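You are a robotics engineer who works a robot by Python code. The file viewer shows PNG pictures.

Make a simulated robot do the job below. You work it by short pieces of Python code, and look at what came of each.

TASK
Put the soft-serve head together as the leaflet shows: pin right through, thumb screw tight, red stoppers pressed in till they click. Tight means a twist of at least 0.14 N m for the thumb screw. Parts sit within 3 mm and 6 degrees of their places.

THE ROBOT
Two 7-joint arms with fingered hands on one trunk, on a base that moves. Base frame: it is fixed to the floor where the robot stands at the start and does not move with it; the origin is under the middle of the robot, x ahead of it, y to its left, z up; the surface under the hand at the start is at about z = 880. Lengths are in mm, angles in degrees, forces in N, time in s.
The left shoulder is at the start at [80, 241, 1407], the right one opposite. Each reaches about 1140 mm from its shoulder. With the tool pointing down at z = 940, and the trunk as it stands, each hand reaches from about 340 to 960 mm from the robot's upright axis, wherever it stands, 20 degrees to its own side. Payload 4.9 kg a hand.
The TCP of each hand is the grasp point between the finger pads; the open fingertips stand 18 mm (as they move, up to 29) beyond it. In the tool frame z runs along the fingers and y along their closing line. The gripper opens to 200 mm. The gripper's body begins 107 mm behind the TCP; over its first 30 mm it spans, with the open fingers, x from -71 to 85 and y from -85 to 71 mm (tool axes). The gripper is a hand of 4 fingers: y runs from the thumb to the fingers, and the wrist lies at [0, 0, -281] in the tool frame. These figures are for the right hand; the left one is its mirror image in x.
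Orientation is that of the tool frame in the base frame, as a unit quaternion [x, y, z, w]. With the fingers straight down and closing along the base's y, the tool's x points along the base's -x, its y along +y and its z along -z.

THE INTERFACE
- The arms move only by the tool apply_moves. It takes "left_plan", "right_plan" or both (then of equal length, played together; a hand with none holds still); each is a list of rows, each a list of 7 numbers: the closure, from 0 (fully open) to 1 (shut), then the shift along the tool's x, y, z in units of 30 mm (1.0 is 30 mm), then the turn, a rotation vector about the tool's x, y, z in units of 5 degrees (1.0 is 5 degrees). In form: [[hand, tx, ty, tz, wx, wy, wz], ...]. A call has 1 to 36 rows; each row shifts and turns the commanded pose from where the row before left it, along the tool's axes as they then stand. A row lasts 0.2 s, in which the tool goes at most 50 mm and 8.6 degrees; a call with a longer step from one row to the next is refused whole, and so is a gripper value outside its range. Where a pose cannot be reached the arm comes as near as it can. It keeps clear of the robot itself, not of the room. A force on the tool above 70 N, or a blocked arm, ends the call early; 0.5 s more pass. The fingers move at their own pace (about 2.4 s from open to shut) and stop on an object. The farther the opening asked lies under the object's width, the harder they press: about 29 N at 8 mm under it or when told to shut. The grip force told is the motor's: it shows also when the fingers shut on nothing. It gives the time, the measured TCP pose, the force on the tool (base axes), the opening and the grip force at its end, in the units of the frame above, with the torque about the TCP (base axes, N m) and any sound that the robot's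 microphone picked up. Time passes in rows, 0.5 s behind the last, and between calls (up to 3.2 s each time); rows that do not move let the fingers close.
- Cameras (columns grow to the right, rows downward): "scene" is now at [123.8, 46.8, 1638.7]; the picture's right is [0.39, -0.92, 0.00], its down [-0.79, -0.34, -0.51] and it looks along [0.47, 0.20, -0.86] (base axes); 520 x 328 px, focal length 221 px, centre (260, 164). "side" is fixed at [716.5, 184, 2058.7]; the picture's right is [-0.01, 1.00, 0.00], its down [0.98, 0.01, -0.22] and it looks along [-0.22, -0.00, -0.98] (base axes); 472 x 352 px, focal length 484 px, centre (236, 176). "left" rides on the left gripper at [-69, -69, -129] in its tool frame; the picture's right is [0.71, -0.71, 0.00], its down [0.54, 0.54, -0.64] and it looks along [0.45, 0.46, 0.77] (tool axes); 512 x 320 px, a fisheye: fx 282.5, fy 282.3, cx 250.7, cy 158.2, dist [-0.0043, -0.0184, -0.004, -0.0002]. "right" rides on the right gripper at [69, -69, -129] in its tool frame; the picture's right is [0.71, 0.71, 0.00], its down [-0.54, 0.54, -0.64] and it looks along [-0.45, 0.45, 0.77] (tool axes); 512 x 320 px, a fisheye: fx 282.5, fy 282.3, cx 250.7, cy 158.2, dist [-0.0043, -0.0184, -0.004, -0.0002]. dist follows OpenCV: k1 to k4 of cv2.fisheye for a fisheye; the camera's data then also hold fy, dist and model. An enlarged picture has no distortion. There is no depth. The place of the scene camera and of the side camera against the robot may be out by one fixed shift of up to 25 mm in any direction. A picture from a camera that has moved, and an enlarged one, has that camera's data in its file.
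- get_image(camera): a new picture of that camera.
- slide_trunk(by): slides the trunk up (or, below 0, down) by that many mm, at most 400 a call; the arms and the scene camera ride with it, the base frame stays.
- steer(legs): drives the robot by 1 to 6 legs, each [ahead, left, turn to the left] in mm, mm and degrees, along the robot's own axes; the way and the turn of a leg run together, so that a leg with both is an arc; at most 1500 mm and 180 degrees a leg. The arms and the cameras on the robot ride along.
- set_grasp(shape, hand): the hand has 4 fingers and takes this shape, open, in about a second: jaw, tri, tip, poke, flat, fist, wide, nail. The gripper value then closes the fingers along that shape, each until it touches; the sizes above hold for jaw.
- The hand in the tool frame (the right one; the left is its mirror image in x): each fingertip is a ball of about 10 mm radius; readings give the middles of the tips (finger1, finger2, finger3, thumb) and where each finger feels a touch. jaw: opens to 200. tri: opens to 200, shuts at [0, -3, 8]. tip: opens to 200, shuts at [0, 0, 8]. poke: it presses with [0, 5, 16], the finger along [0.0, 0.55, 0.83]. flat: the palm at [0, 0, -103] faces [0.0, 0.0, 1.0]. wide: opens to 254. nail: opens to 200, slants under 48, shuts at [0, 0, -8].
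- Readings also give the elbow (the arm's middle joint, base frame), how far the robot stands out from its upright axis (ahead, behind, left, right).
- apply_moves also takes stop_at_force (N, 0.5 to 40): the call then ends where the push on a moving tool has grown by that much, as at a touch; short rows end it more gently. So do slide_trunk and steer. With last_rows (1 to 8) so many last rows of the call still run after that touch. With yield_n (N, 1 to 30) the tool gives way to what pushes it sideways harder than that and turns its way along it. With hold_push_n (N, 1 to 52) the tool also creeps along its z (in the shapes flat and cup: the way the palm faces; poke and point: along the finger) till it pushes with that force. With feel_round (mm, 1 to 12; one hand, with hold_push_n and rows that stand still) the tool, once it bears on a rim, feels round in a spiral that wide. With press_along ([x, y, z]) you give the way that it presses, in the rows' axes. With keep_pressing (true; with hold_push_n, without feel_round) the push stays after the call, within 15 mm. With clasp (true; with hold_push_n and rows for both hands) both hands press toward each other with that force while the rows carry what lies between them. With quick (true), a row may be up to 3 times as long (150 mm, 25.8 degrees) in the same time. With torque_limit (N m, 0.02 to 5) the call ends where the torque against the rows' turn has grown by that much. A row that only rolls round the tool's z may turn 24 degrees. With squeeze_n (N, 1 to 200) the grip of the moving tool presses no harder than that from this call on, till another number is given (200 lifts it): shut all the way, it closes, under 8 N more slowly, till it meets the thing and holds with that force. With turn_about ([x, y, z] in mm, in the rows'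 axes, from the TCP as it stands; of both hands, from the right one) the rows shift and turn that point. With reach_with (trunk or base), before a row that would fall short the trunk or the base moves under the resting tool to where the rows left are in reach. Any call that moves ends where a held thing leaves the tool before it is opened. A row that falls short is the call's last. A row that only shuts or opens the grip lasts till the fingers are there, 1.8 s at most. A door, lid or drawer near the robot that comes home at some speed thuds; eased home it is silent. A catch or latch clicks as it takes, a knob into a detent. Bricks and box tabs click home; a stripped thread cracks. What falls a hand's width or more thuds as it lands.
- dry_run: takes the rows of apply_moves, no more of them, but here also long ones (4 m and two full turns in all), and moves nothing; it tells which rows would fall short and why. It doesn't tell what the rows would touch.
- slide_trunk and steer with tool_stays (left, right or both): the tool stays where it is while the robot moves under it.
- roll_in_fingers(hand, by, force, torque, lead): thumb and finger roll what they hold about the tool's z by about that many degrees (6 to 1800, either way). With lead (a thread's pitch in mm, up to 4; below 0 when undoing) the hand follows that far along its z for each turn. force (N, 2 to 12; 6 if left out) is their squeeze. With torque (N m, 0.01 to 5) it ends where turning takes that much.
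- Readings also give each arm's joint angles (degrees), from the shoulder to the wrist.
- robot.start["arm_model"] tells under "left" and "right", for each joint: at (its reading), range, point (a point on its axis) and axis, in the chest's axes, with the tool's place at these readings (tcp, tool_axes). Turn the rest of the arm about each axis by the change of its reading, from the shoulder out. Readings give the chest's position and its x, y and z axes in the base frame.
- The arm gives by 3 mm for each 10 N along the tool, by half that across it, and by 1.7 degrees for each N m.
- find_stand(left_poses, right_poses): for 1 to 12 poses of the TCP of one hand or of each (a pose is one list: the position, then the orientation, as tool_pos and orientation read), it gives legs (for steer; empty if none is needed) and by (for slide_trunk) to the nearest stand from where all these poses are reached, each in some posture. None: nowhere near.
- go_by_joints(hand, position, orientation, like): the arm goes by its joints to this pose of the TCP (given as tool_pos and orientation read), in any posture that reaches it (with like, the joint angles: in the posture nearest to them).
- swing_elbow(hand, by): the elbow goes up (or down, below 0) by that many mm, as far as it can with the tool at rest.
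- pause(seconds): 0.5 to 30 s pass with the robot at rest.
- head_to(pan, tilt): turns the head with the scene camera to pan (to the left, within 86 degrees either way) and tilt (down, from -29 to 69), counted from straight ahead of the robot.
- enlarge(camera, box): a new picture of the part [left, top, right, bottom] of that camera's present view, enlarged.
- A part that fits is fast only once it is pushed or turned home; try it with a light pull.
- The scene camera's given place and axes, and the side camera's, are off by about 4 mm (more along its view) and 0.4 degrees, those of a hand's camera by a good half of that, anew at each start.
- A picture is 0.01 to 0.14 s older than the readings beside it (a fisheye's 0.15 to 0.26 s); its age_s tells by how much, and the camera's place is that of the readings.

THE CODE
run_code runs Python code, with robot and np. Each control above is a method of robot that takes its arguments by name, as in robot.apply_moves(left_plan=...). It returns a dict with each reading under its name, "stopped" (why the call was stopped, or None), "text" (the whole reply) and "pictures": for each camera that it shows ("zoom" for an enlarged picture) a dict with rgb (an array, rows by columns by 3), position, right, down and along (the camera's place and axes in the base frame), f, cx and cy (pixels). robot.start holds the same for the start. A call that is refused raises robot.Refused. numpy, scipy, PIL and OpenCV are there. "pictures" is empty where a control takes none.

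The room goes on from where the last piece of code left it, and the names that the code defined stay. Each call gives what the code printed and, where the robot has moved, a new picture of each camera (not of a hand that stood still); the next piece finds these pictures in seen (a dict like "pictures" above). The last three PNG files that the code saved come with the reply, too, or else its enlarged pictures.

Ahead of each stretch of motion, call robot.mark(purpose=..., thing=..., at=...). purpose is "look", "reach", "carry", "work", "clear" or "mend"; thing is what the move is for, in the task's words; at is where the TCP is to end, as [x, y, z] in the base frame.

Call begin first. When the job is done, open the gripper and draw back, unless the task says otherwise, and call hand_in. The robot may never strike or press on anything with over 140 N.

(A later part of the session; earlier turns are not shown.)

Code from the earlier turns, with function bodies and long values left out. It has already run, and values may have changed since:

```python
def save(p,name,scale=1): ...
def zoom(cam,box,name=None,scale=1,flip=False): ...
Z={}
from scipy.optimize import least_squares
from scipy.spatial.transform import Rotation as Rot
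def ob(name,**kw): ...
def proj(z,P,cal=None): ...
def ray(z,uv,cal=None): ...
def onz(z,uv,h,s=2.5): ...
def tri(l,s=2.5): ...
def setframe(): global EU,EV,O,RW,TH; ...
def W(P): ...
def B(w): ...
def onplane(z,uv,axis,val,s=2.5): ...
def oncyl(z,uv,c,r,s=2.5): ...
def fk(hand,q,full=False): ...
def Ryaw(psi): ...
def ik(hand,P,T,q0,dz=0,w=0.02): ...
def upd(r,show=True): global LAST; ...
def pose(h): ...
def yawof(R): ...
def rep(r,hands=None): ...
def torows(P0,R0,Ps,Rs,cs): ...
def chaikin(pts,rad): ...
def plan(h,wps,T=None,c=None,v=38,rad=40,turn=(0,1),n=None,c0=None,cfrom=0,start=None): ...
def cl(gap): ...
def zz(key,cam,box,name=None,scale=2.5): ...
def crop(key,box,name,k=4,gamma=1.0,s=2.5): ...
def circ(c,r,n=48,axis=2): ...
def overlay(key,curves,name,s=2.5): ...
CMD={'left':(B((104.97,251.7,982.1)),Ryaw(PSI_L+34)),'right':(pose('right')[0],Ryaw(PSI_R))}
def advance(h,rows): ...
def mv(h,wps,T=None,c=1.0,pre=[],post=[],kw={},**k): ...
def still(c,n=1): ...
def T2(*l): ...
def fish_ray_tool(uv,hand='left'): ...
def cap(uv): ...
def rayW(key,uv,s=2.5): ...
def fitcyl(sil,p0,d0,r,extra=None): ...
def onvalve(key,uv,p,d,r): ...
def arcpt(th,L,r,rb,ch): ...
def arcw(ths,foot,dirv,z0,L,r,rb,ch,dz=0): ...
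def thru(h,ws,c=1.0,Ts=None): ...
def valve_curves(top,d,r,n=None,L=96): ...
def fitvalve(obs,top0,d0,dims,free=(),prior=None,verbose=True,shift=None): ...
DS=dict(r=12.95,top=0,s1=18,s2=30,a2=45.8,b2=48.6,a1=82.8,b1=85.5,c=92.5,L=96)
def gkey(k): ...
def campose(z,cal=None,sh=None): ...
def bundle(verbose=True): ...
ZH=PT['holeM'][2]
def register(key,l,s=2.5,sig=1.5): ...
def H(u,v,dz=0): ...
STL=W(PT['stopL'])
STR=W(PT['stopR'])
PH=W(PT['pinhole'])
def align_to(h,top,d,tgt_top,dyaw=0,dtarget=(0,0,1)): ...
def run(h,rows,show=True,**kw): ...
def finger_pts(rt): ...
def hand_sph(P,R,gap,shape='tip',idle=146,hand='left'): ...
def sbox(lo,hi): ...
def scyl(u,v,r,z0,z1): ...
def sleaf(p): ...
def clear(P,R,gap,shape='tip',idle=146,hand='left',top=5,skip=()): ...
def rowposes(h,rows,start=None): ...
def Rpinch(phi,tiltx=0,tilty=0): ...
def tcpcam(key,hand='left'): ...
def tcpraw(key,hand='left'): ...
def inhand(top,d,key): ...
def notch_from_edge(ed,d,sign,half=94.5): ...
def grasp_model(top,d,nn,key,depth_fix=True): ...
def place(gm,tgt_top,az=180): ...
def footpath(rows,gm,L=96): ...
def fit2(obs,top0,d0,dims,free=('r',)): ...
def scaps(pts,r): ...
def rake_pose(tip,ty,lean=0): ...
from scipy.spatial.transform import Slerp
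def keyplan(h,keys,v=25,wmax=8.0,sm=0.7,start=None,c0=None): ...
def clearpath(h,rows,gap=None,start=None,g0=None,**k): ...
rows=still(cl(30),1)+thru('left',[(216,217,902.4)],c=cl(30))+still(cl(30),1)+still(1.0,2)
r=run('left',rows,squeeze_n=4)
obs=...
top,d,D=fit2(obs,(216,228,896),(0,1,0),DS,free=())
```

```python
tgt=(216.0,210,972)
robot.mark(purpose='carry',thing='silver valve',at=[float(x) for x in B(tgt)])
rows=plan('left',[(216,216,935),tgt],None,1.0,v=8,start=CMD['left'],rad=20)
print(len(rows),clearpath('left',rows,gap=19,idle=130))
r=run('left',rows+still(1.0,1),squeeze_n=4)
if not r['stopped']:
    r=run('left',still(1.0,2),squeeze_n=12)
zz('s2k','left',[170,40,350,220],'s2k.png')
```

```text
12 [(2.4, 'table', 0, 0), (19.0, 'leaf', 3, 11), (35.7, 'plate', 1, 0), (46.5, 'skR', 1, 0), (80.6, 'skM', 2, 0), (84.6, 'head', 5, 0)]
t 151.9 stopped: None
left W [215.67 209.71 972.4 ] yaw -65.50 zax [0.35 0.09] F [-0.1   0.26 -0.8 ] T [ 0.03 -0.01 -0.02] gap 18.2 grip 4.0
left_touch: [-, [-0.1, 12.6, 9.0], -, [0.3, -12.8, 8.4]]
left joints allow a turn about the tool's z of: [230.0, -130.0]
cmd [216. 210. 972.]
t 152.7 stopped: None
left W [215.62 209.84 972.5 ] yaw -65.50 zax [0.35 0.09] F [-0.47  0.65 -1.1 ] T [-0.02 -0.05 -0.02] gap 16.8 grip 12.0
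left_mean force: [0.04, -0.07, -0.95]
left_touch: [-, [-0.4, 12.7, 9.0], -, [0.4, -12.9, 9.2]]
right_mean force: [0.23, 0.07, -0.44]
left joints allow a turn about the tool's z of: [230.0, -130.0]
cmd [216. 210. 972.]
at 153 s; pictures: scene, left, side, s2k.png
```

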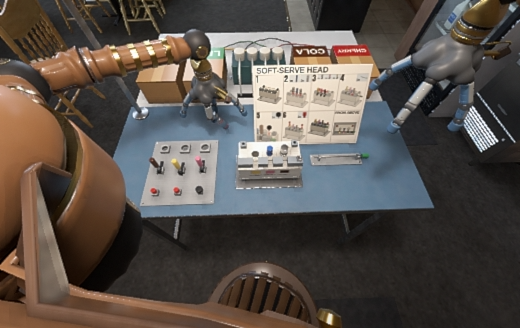

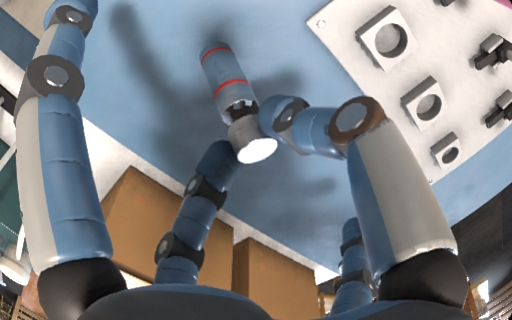

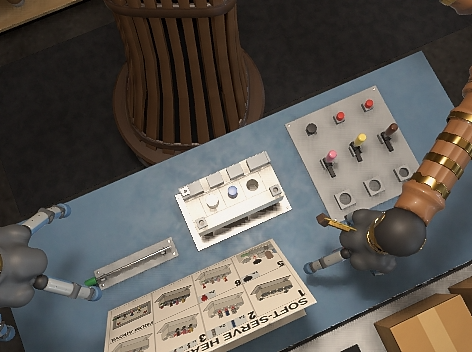

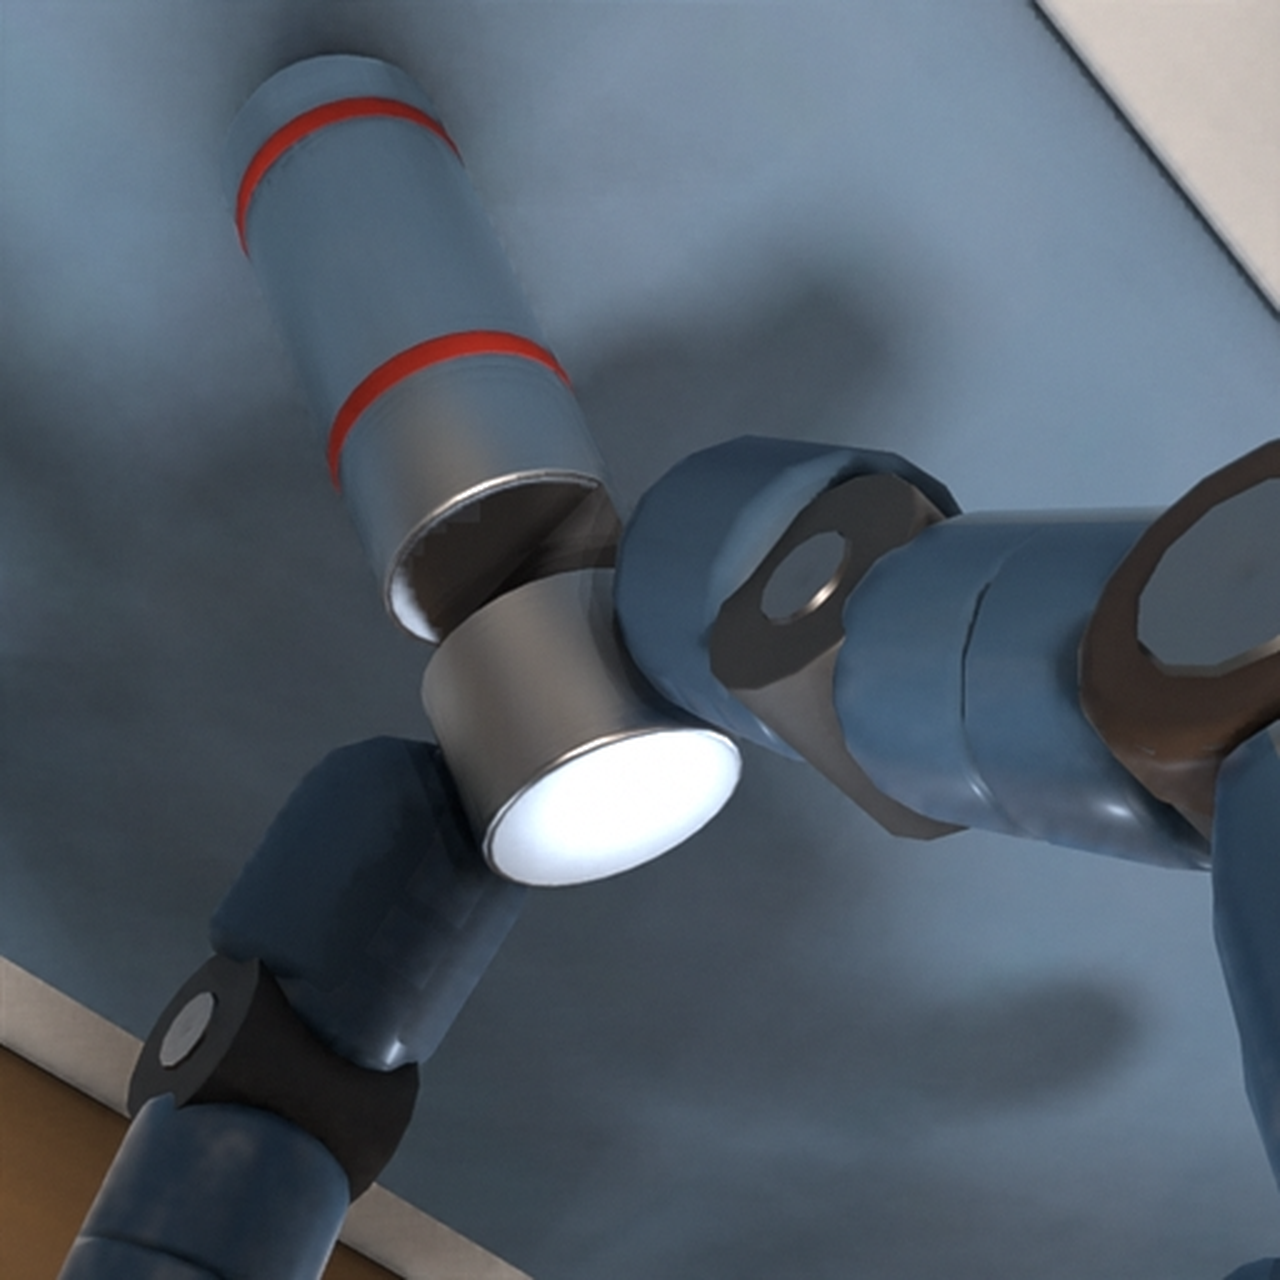

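```python
obs={'s2k':{'sil':[(246,255),(334,487),(360,548),(384,605),(450,775),(470,822),(463,163),(572,387),(598,448)],
 'b2':[(328,455),(340,410),(380,368),(430,340),(490,331),(545,349)],
 'a2':[(338,470),(352,425),(392,387),(442,360),(500,353),(550,368)],
 'b1':[(236,205),(252,160),(290,122),(340,100),(390,99),(435,121)],
 'a1':[(245,215),(262,175),(300,139),(348,118),(396,116),(440,138)],
 'top':[(484,850),(505,798),(550,763),(610,737),(680,727),(728,738),(742,768),(715,812),(660,852),(590,880),(520,883)],
 's1':[(423,685),(440,645),(480,609),(540,578),(600,568)],
 's2':[(386,595),(400,550),(440,508),(500,478),(560,471),(600,481)]}}
top,d,D=fit2(obs,(216,215,974),(0,0.45,0.9),DS,free=())
inhand(top,d,'s2k')
for uv in [(606,490),(615,515),(620,530)]:
    s_,ed=onvalve('s2k',uv,top,d,DS['r']);nn=notch_from_edge(ed,d,1);print(s_,ed,nn)
overlay('s2k',valve_curves(top,d,DS['r'],L=95),'o.png')
```

```text
rms 0.16 top [216.96 216.22 971.82] bottom [216.8  169.44 887.99] {}
elev 60.8 bottom [216.8  169.44 887.99] depth 9.2 off(tool) [-2.14 -0.46 -1.2 ] d(tool) [ 28.     0.4  -49.99]
-28.832685639445174 [-12.77   0.35  -0.17] [ 0.05 -0.87  0.49]
-25.360484598156262 [-12.78  -0.19   0.13] [ 0.1  -0.87  0.48]
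-23.310877124716384 [-12.76  -0.55   0.33] [ 0.13 -0.87  0.48]
at 153 s; pictures: o.png
```

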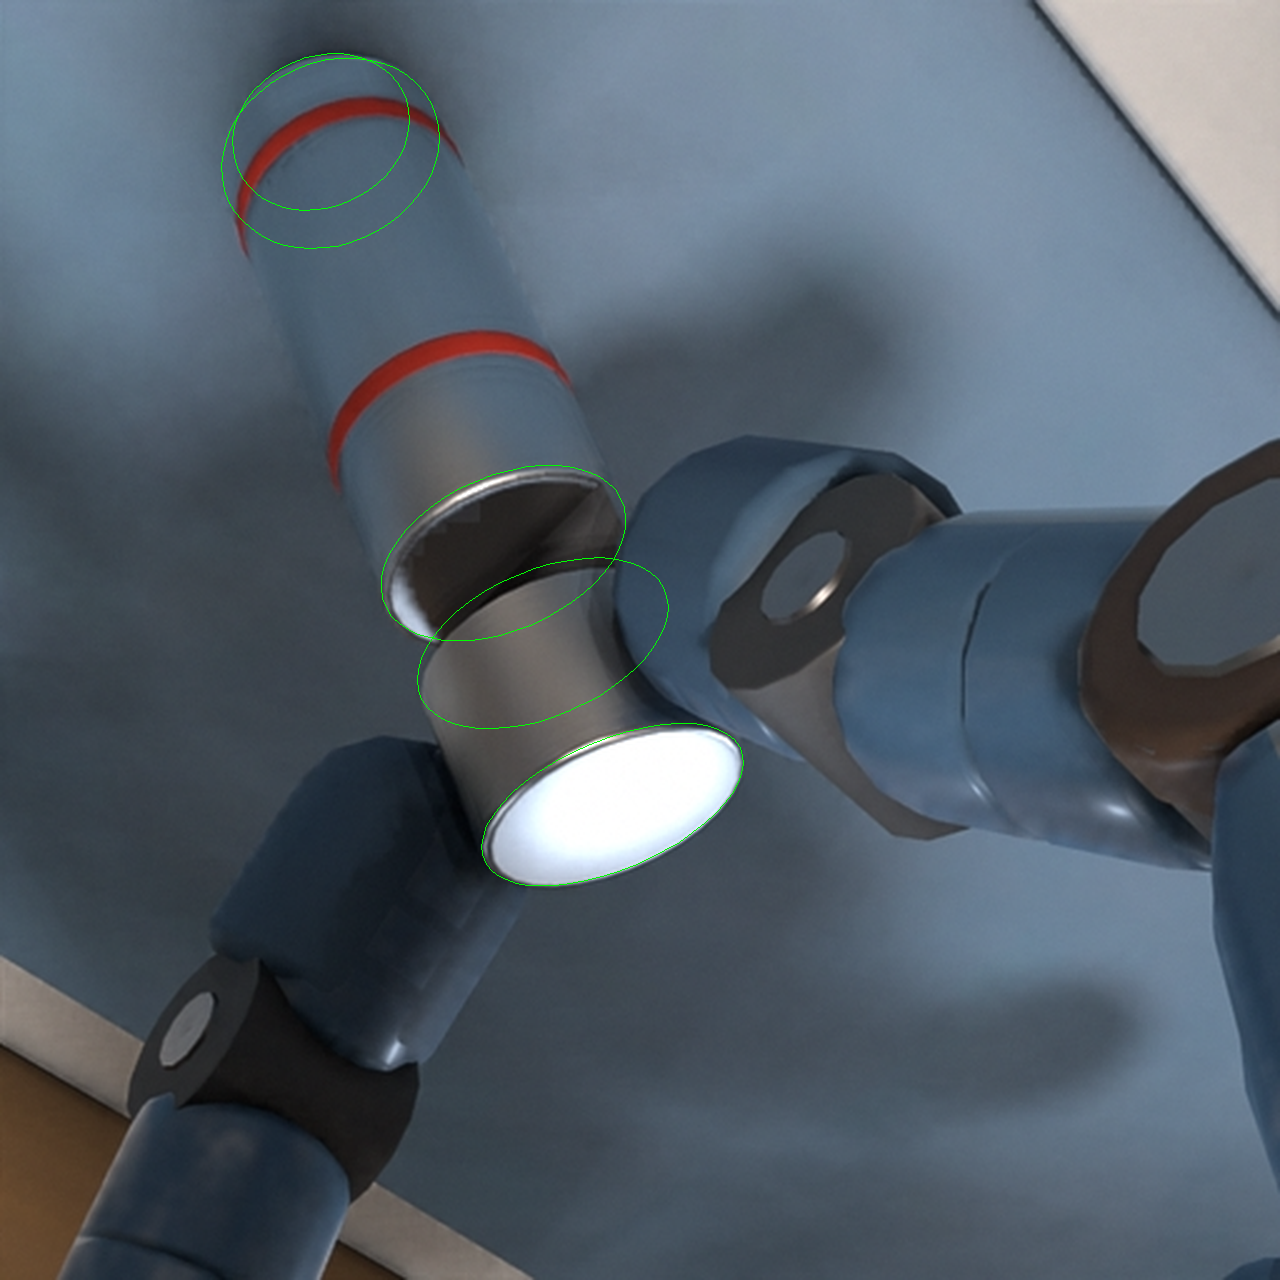

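```python
crop('s2k',[370,440,660,660],'c.png',k=4,gamma=0.6)
def onpl(key,uv,p,n):
    a,b=rayW(key,uv);return a+b*((p-a)@n)/(b@n)
q=[onpl('s2k',uv,top-d*DS['s2'],d) for uv in [(598,487),(545,540),(495,592)]]
e=q[2]-q[0];e/=np.linalg.norm(e);nn=np.cross(e,d);nn*=np.sign(nn[2]);print(q,nn,[(x-top)@nn for x in q])
```

```text
[array([204.76, 202.07, 945.67]), array([212.64, 202.69, 945.31]), array([220.65, 203.5 , 944.84])] [ 0.1  -0.87  0.48] [np.float64(-1.6459015543404316), np.float64(-1.5382848176080337), np.float64(-1.6459015543404325)]
at 153 s; pictures: c.png
```

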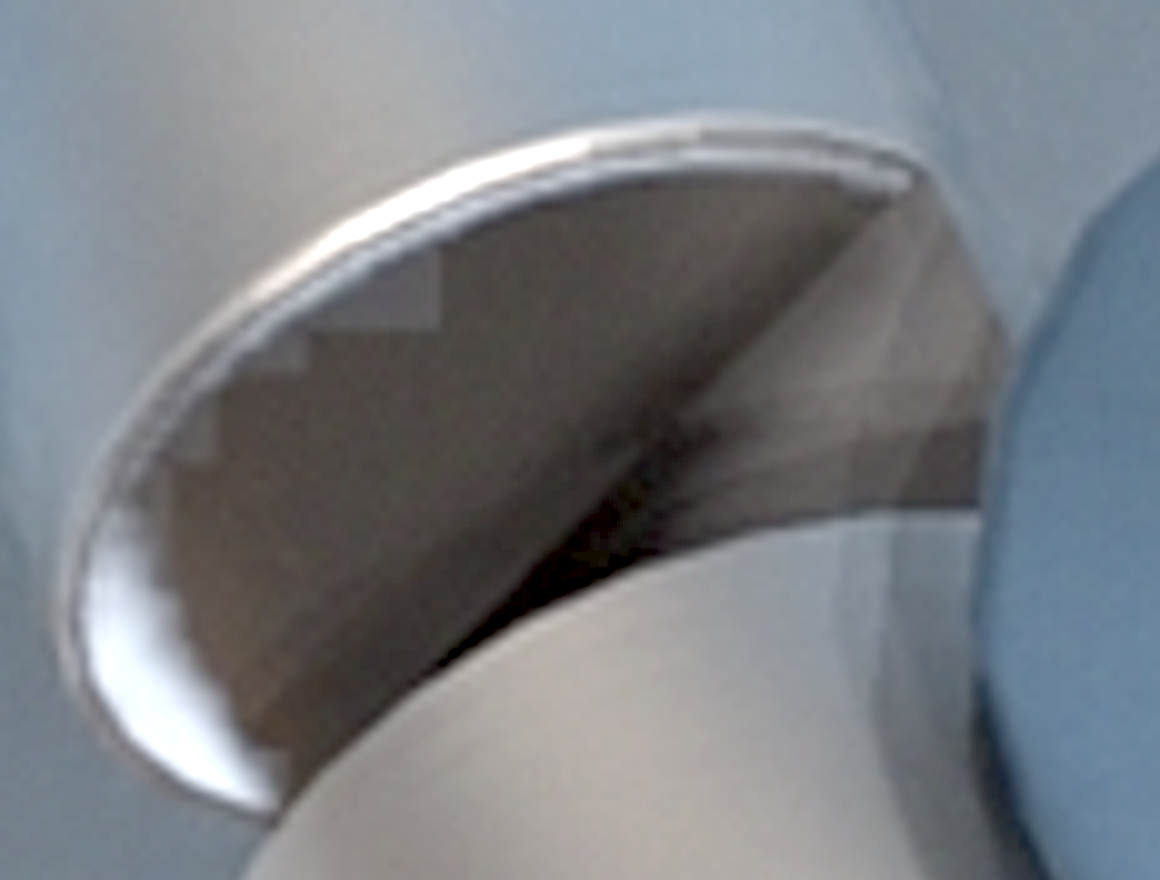

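```python
q=[onpl('s2k',uv,top-d*DS['s2'],d) for uv in [(596.3,488.8),(480,605.5)]]
e=q[1]-q[0];e/=np.linalg.norm(e);nn=np.cross(e,d);nn*=np.sign(nn[2]);print(nn)
gm2=grasp_model(top,d,nn,'s2k')
Ph,Rh=place(gm2,(0,48,ZH+95+9))
print(W(Ph),Rh.T@RW@[0,0,1],yawof(Rh),(RW.T@Rh))
for zt in (1105,1070,1054,1048):
    P_,R_=place(gm2,(0,48,zt));print(zt,clear(P_,R_,18,idle=116),clear(P_,R_,32,idle=146)[:3])
R0=CMD['left'][1]
sl=Slerp([0,1],Rot.from_matrix(np.array([R0,Rh])))
keys=[((205,210,1040),sl(0.25).as_matrix(),1.0),((130,160,1135),sl(0.7).as_matrix(),1.0),(W(Ph)+[15,10,22],Rh,1.0),(W(Ph),Rh,1.0,12)]
rows=keyplan('left',keys,v=28,wmax=7.5)
print(len(rows),clearpath('left',rows,gap=18,idle=116))
print(footpath(rows,gm2,95))
print(robot.dry_run(left_plan=rows)['text'])
```

```text
[ 0.09 -0.87  0.49]
[  -6.28   49.11 1103.49] [ 0.49  0.01 -0.87] -160.87739860620937 [[ 0.87 -0.1   0.49]
 [-0.08 -1.   -0.05]
 [ 0.49  0.01 -0.87]]
1105 [(41.5, 'lugs', 3), (48.8, 'head', 3), (51.1, 'blue', 0), (70.8, 'stL', 1), (76.7, 'vR', 0)] [(49.4, 'blue', 0), (63.4, 'lugs', 0), (70.0, 'stL', 1)]
1070 [(19.9, 'blue', 0), (31.9, 'lugs', 0), (34.3, 'head', 3), (38.9, 'stL', 1), (57.0, 'vR', 0)] [(16.2, 'blue', 0), (31.5, 'lugs', 0), (37.5, 'stL', 1)]
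1054 [(10.1, 'blue', 0), (19.9, 'lugs', 0), (26.1, 'stL', 1), (32.0, 'head', 1), (49.4, 'vR', 0)] [(4.1, 'blue', 0), (19.4, 'lugs', 0), (24.3, 'stL', 1)]
1048 [(7.4, 'blue', 0), (16.4, 'lugs', 0), (22.0, 'stL', 1), (26.0, 'head', 1), (46.3, 'vR', 0)] [(1.8, 'blue', 0), (15.9, 'lugs', 0), (20.0, 'stL', 1)]
20 [(33.1, 'leaf', 3, 0), (33.2, 'lugs', 3, 14), (45.3, 'stL', 3, 8), (49.2, 'head', 3, 19), (51.8, 'blue', 0, 19), (73.5, 'table', 1, 0)]
[[ 214.89  170.63  891.38]
 [ 211.6   172.23  903.4 ]
 [ 206.83  174.82  921.72]
 [ 201.55  177.1   940.46]
 [ 193.14  176.44  957.79]
 [ 181.35  172.38  973.04]
 [ 168.81  167.38  988.05]
 [ 156.8   162.41 1002.94]
 [ 145.03  157.29 1018.08]
 [ 133.    151.33 1032.09]
 [ 118.12  141.56 1039.68]
 [  99.3   127.13 1039.93]
 [  79.81  111.59 1038.25]
 [  60.18   95.67 1036.49]
 [  41.03   79.89 1034.78]
 [  23.44   65.31 1032.13]
 [  11.86   56.15 1026.24]
 [   5.05   51.37 1018.03]
 [   1.12   48.75 1012.33]
 [  -0.     48.   1010.69]]
left hand would fall short: row 15, 16, 17 (row 15: joint 4 at its end (1 is at the shoulder); short by 17.0 mm and 3.0 degrees; the last pose is in reach with the trunk moved by 100.0 mm; with reach_with the robot looks for a place from which the rows are in reach)
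left fingertips at the last pose, as now bent (base frame): [[397.0, 195.0, 1039.0], [503.0, 210.0, 1094.0], [592.0, 262.0, 1155.0], [490.0, 247.0, 1094.0]]
at 153 s; pictures: scene, side
```

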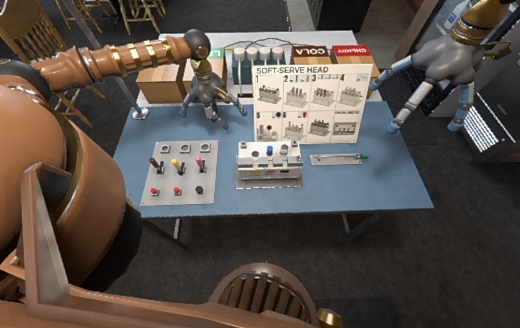

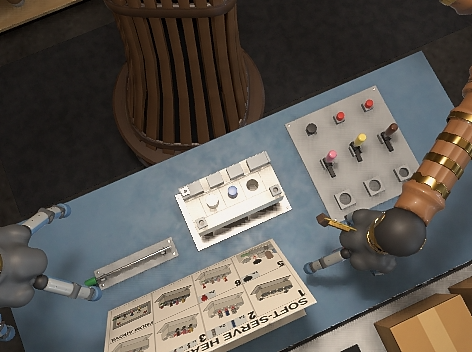

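```python
robot.mark(purpose='carry',thing='silver valve',at=[float(x) for x in Ph])
r=robot.slide_trunk(by=100);upd(r)
for h in CMD: CMD[h]=(CMD[h][0]+[0,0,100],CMD[h][1])
keys=[((150,170,1120),sl(0.55).as_matrix(),1.0),(W(Ph)+[20,12,20],Rh,1.0),(W(Ph),Rh,1.0,12)]
rows=keyplan('left',keys,v=26,wmax=7.5)
print(len(rows),clearpath('left',rows,gap=18,idle=116))
print(footpath(rows,gm2,95))
print(robot.dry_run(left_plan=rows)['text'])
```

```text
t 154.4 stopped: None
left W [ 215.88  209.94 1069.6 ] yaw -65.50 zax [0.25 0.03] F [ 0.24 -0.44 -1.5 ] T [ 0.01 -0.05  0.  ] gap 16.8 grip 11.7
right W [  17.76 -380.35 1300.  ] yaw 69.64 zax [-0.05 -0.36] F [-0.17 -0.14  0.2 ] T [0.04 0.01 0.01] gap 199.8 grip 0.0
left_touch: [-, [0.6, 12.6, 9.3], -, [1.3, -13.2, 9.2]]
19 [(28.7, 'lugs', 3, 13), (33.0, 'leaf', 3, 0), (47.6, 'stL', 3, 9), (49.1, 'head', 3, 17), (51.8, 'blue', 0, 18), (77.1, 'vR', 0, 18)]
[[ 213.85  169.65  988.92]
 [ 206.78  167.78  992.4 ]
 [ 196.51  165.19  997.62]
 [ 185.99  162.65 1003.19]
 [ 176.01  160.31 1008.75]
 [ 166.46  158.08 1014.39]
 [ 157.29  155.86 1020.08]
 [ 147.51  152.6  1025.31]
 [ 133.51  144.74 1028.18]
 [ 115.35  132.37 1028.75]
 [  96.53  118.92 1028.9 ]
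 [  77.95  105.28 1029.14]
 [  59.66   91.44 1029.5 ]
 [  41.72   77.49 1029.87]
 [  25.62   64.89 1028.98]
 [  14.22   56.71 1024.1 ]
 [   6.37   51.83 1017.05]
 [   1.4    48.84 1012.09]
 [   0.     48.   1010.69]]
every row is in reach
left fingertips at the last pose, as now bent (base frame): [[400.0, 196.0, 1040.0], [503.0, 210.0, 1094.0], [591.0, 262.0, 1154.0], [490.0, 247.0, 1094.0]]
at 154 s; pictures: scene, right, left, side
```

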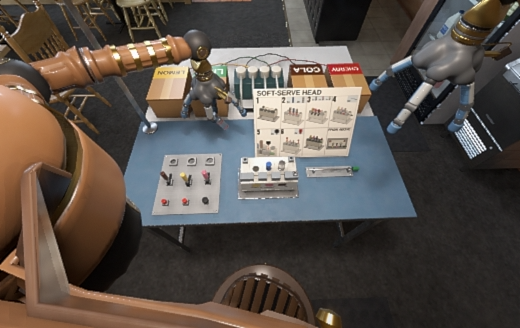

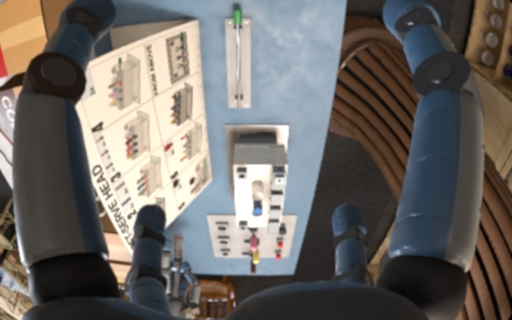

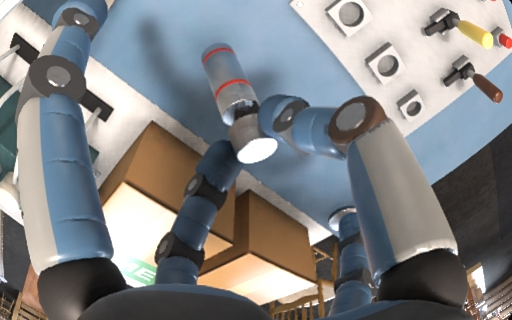

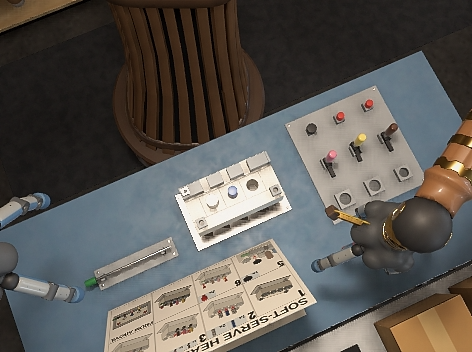

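```python
keys=[((150,170,1126),sl(0.55).as_matrix(),1.0),(W(Ph)+[20,10,26],Rh,1.0),(W(Ph),Rh,1.0,12)]
rows=keyplan('left',keys,v=26,wmax=7.5)
r=run('left',rows+still(1.0,1))
zz('s2l','left',[130,0,350,220],'s2l.png')
```

```text
t 159.0 stopped: None
left W [  -6.14   46.6  1100.4 ] yaw -160.72 zax [27.8 -2.9] F [-0.31  0.03 -1.6 ] T [-0.03  0.01 -0.01] gap 16.8 grip 12.3
left_touch: [-, [0.8, 13.2, 8.6], -, [1.0, -13.2, 9.5]]
left joints allow a turn about the tool's z of: [0.0, 0.0]
cmd [  -6.28   49.11 1103.49]
at 159 s; pictures: scene, left, side, s2l.png
```

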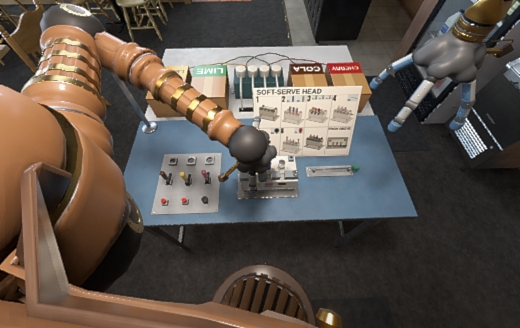

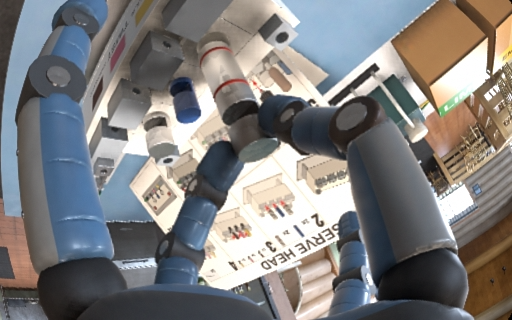

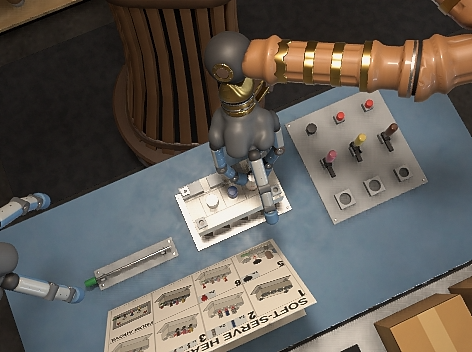

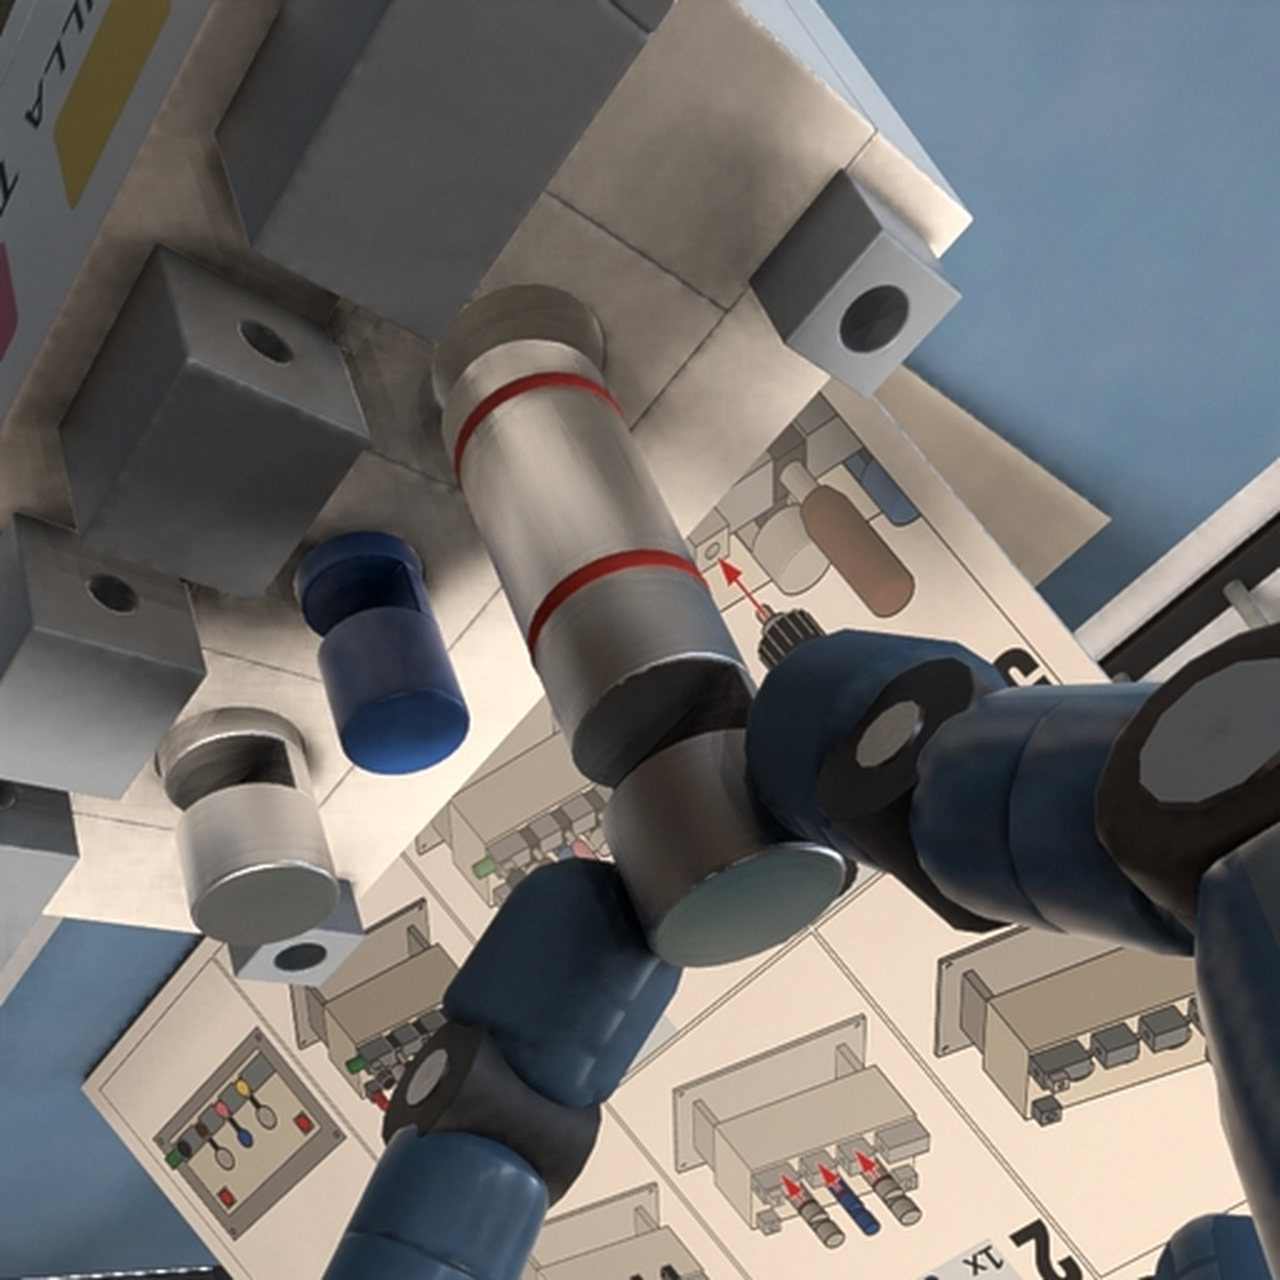

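```python
print(PH,STL,STR)
register('s2l',[(STL,(874,318)),(STR,(300,957)),((-40.8,40,1013.9),(266,341)),((-40.8,-8,1013.9),(112,592)),((-53.5,40,1025.3),(190,357)),((-28.3,40,1025.3),(370,437)),((-28.3,8,1025.3),(262,597)),((-53.5,56,1025.3),(250,247)),(H(49.5,105),(972,216)),((-28.3,-8,1025.3),(206,672))])
obs={'s2l':{'sil':[(460,485),(495,572),(535,667),(555,718),(572,760),(628,895),(622,415),(660,492),(702,575),(735,650)],
 'b2':[(529,645),(538,612),(570,578),(610,556),(655,549),(688,560)],
 'a2':[(537,655),(548,624),(580,593),(620,572),(662,567),(695,576)],
 'b1':[(455,455),(466,418),(495,391),(535,375),(575,374),(606,390)],
 'a1':[(461,465),(474,430),(503,403),(541,388),(580,387),(612,403)],
 'top':[(646,935),(662,899),(700,868),(750,849),(800,842),(838,851),(846,877),(826,911),(780,945),(725,965),(675,962)],
 's1':[(604,818),(614,785),(650,754),(700,734),(742,729)],
 's2':[(572,750),(584,715),(620,681),(670,657),(715,653),(744,668)]}}
top,d,D=fit2(obs,(0,47,1103),(0,0,1),DS,free=())
inhand(top,d,'s2l');print('d',d*57.3,'foot',top-95*d)
rim=np.array([onplane(Z['s2l'],uv,2,ZH) for uv in [(433,385),(442,338),(480,298),(530,284),(575,297),(600,330),(607,365)]])
s=least_squares(lambda x:np.hypot(rim[:,0]-x[0],rim[:,1]-x[1])-x[2],[0,48,14]);print('bore',s.x,s.fun)
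overlay('s2l',valve_curves(top,d,DS['r'],L=95)+[(circ((0,48,ZH),14),'red'),(circ((0,0,1036.8),10.4),'red'),(circ((0,-48,1037),12.8),'red')],'o.png')
```

```text
[ -40.78 -104.9  1013.89] [  33.23   88.13 1018.  ] [  33.11  -88.04 1017.65]
s2l shift [ 3.09 -0.9  -0.69] maxres 1.06
rms 0.28 top [   0.38   46.9  1103.17] bottom [  -0.56   45.69 1007.18] {}
elev 89.1 bottom [  -0.56   45.69 1007.18] depth 9.7 off(tool) [-1.66 -0.59 -0.94] d(tool) [ 28.37  -0.41 -49.78]
d [ 0.56  0.72 57.29] foot [  -0.55   45.71 1008.18]
bore [ 0.53 47.68 13.82] [-0.04 -0.08  0.11  0.13 -0.04 -0.35  0.27]
at 159 s; pictures: o.png
```

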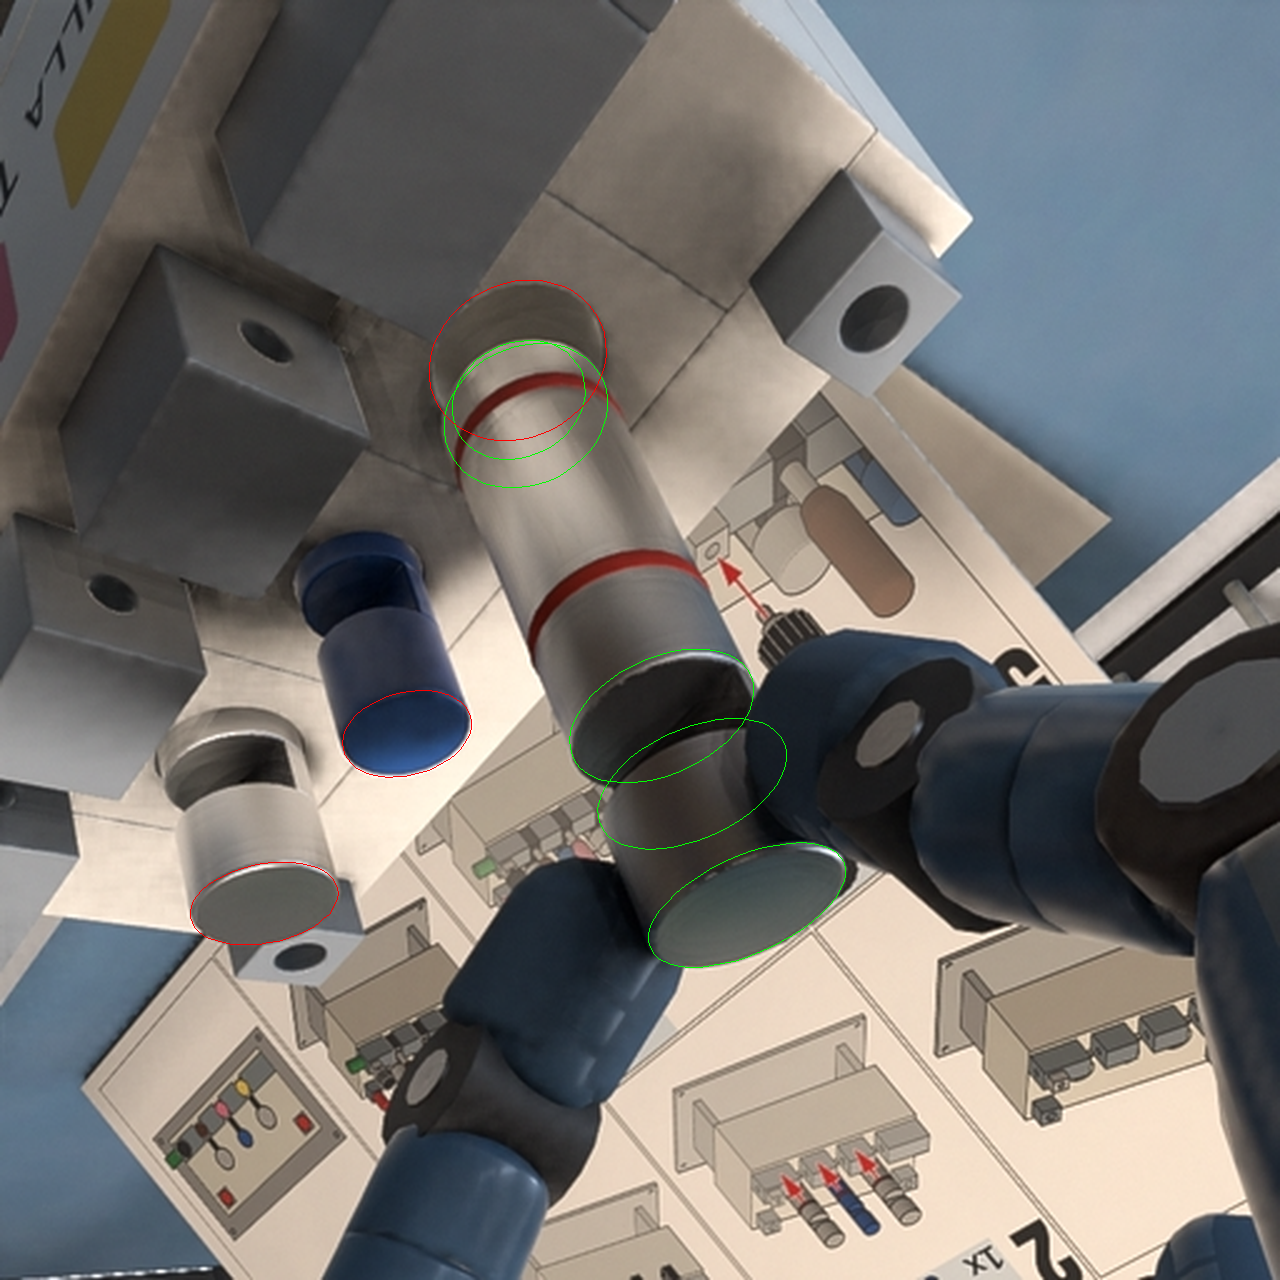

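```python
topL,dL=top,d
zz('n1','left',[135,70,215,170],'n1.png');Z['n1']['sh']=Z['s2l']['sh']
zz('n2','left',[215,85,285,155],'n2.png');Z['n2']['sh']=Z['s2l']['sh']
crop('n1',[0,0,Z['n1']['rgb'].shape[1]*2.5,Z['n1']['rgb'].shape[0]*2.5],'n1.png',k=1,gamma=0.6)
crop('n2',[0,0,Z['n2']['rgb'].shape[1]*2.5,Z['n2']['rgb'].shape[0]*2.5],'n2.png',k=1,gamma=0.6)
```

```text
at 159 s; pictures: n1.png, n2.png
```

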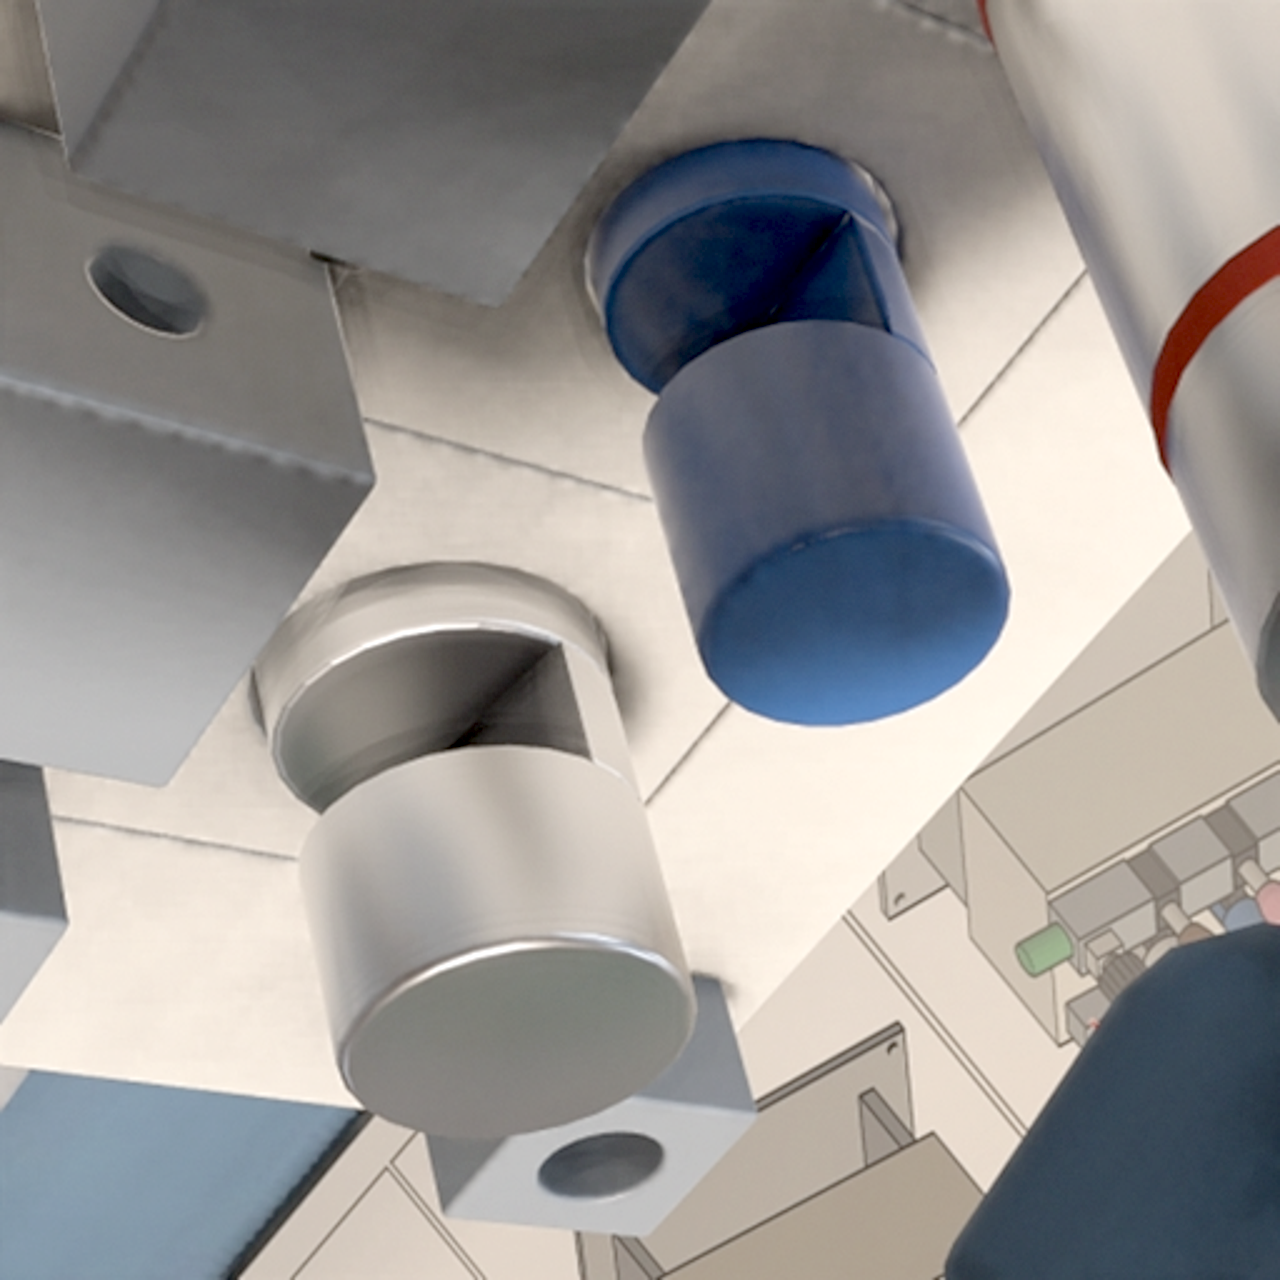

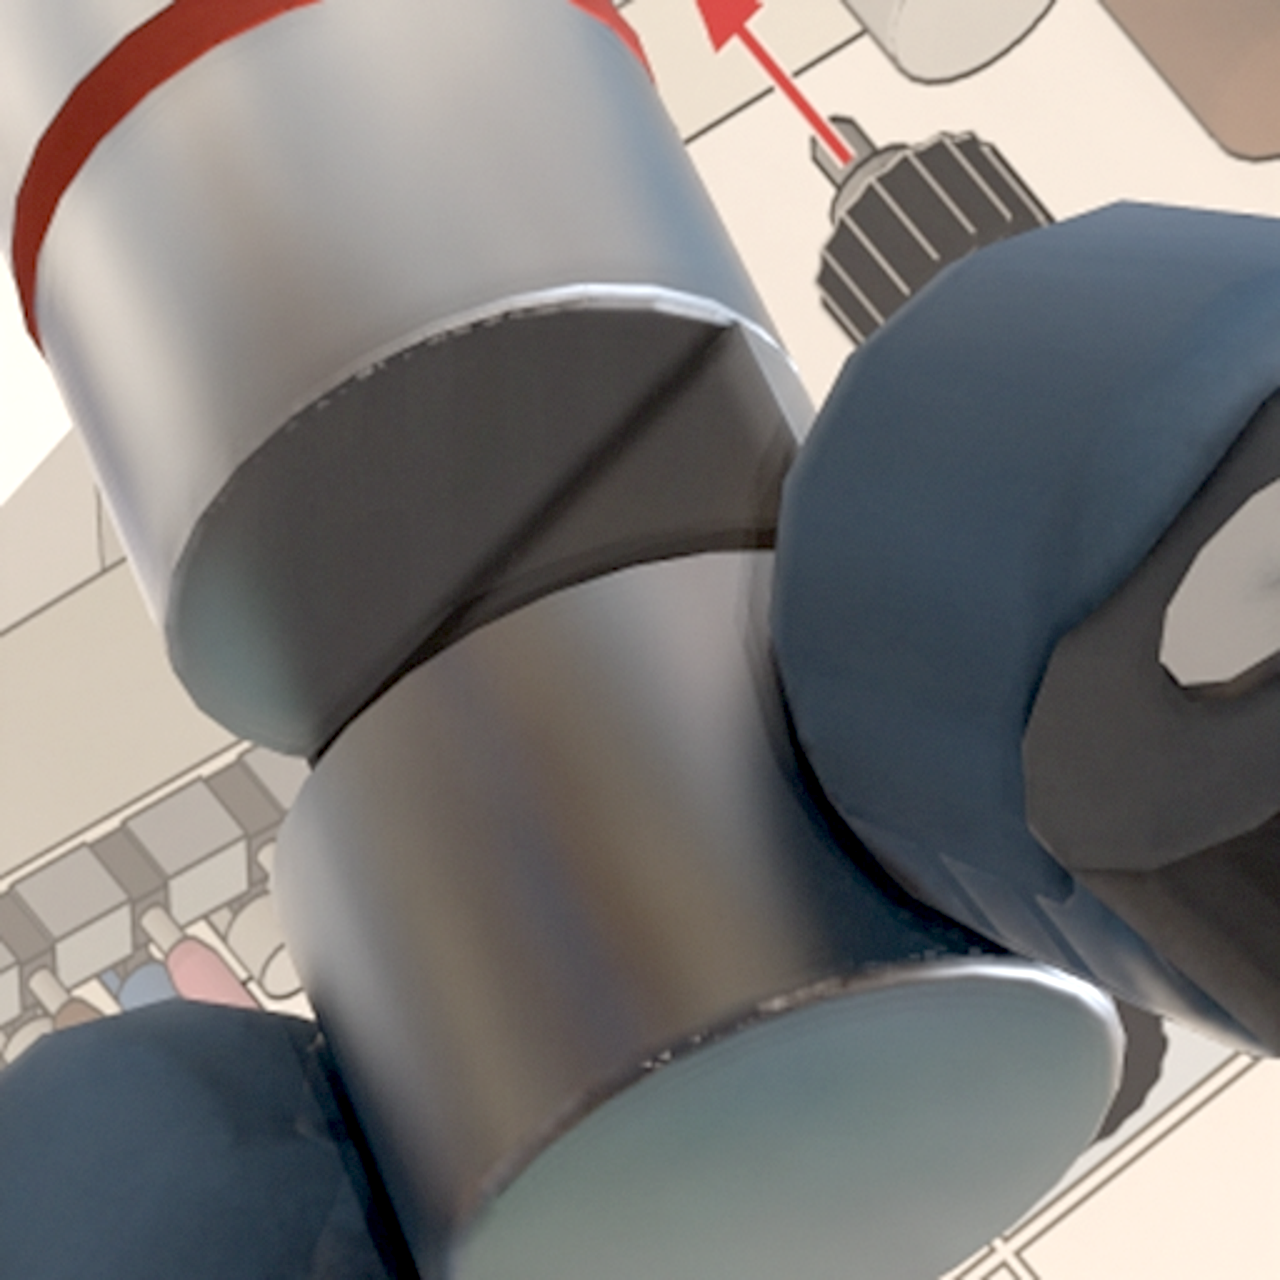

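```python
def flatdir(key,uvs,p,n):
    q=np.array([onpl(key,uv,np.array(p,float),np.array(n,float)) for uv in uvs]);e=q[-1]-q[0];e/=np.linalg.norm(e);nn=np.cross(e,n);nn*=-np.sign(nn[0])
    print('az %.1f'%(np.degrees(np.arctan2(nn[1],nn[0]))%360),'offset',[round(float((x-p)@nn),2) for x in q]);return nn
flatdir('n1',[(556,648),(450,748)],(0,-48,1007.3),(0,0,1))
flatdir('n1',[(848,215),(765,322)],(0,0,1007),(0,0,1))
flatdir('n2',[(735,328),(470,600),(315,762)],topL-dL*DS['s2'],dL)
for key,uv,p,d_,r_ in [('n1',(577,700),np.array([0,-48,1037.]),np.array([0,0,1.]),12.78),('n1',(870,275),np.array([0,0,1036.8]),np.array([0,0,1.]),10.4),('n2',(765,380),topL,dL,12.78)]:
    s_,ed=onvalve(key,uv,p,d_,r_);print(s_,np.degrees(np.arctan2(ed[1],ed[0])))
crop('n1',[400,600,640,800],'c.png',k=5,gamma=0.5)
```

```text
az 170.9 offset [-1.46, -1.46]
az 179.4 offset [-0.82, -0.82]
az 180.5 offset [-1.71, -1.63, -1.71]
-23.94387947574353 74.27322113874887
-23.655495220071884 85.55050016210863
-26.48987155242846 85.84662009766674
at 159 s; pictures: c.png
```

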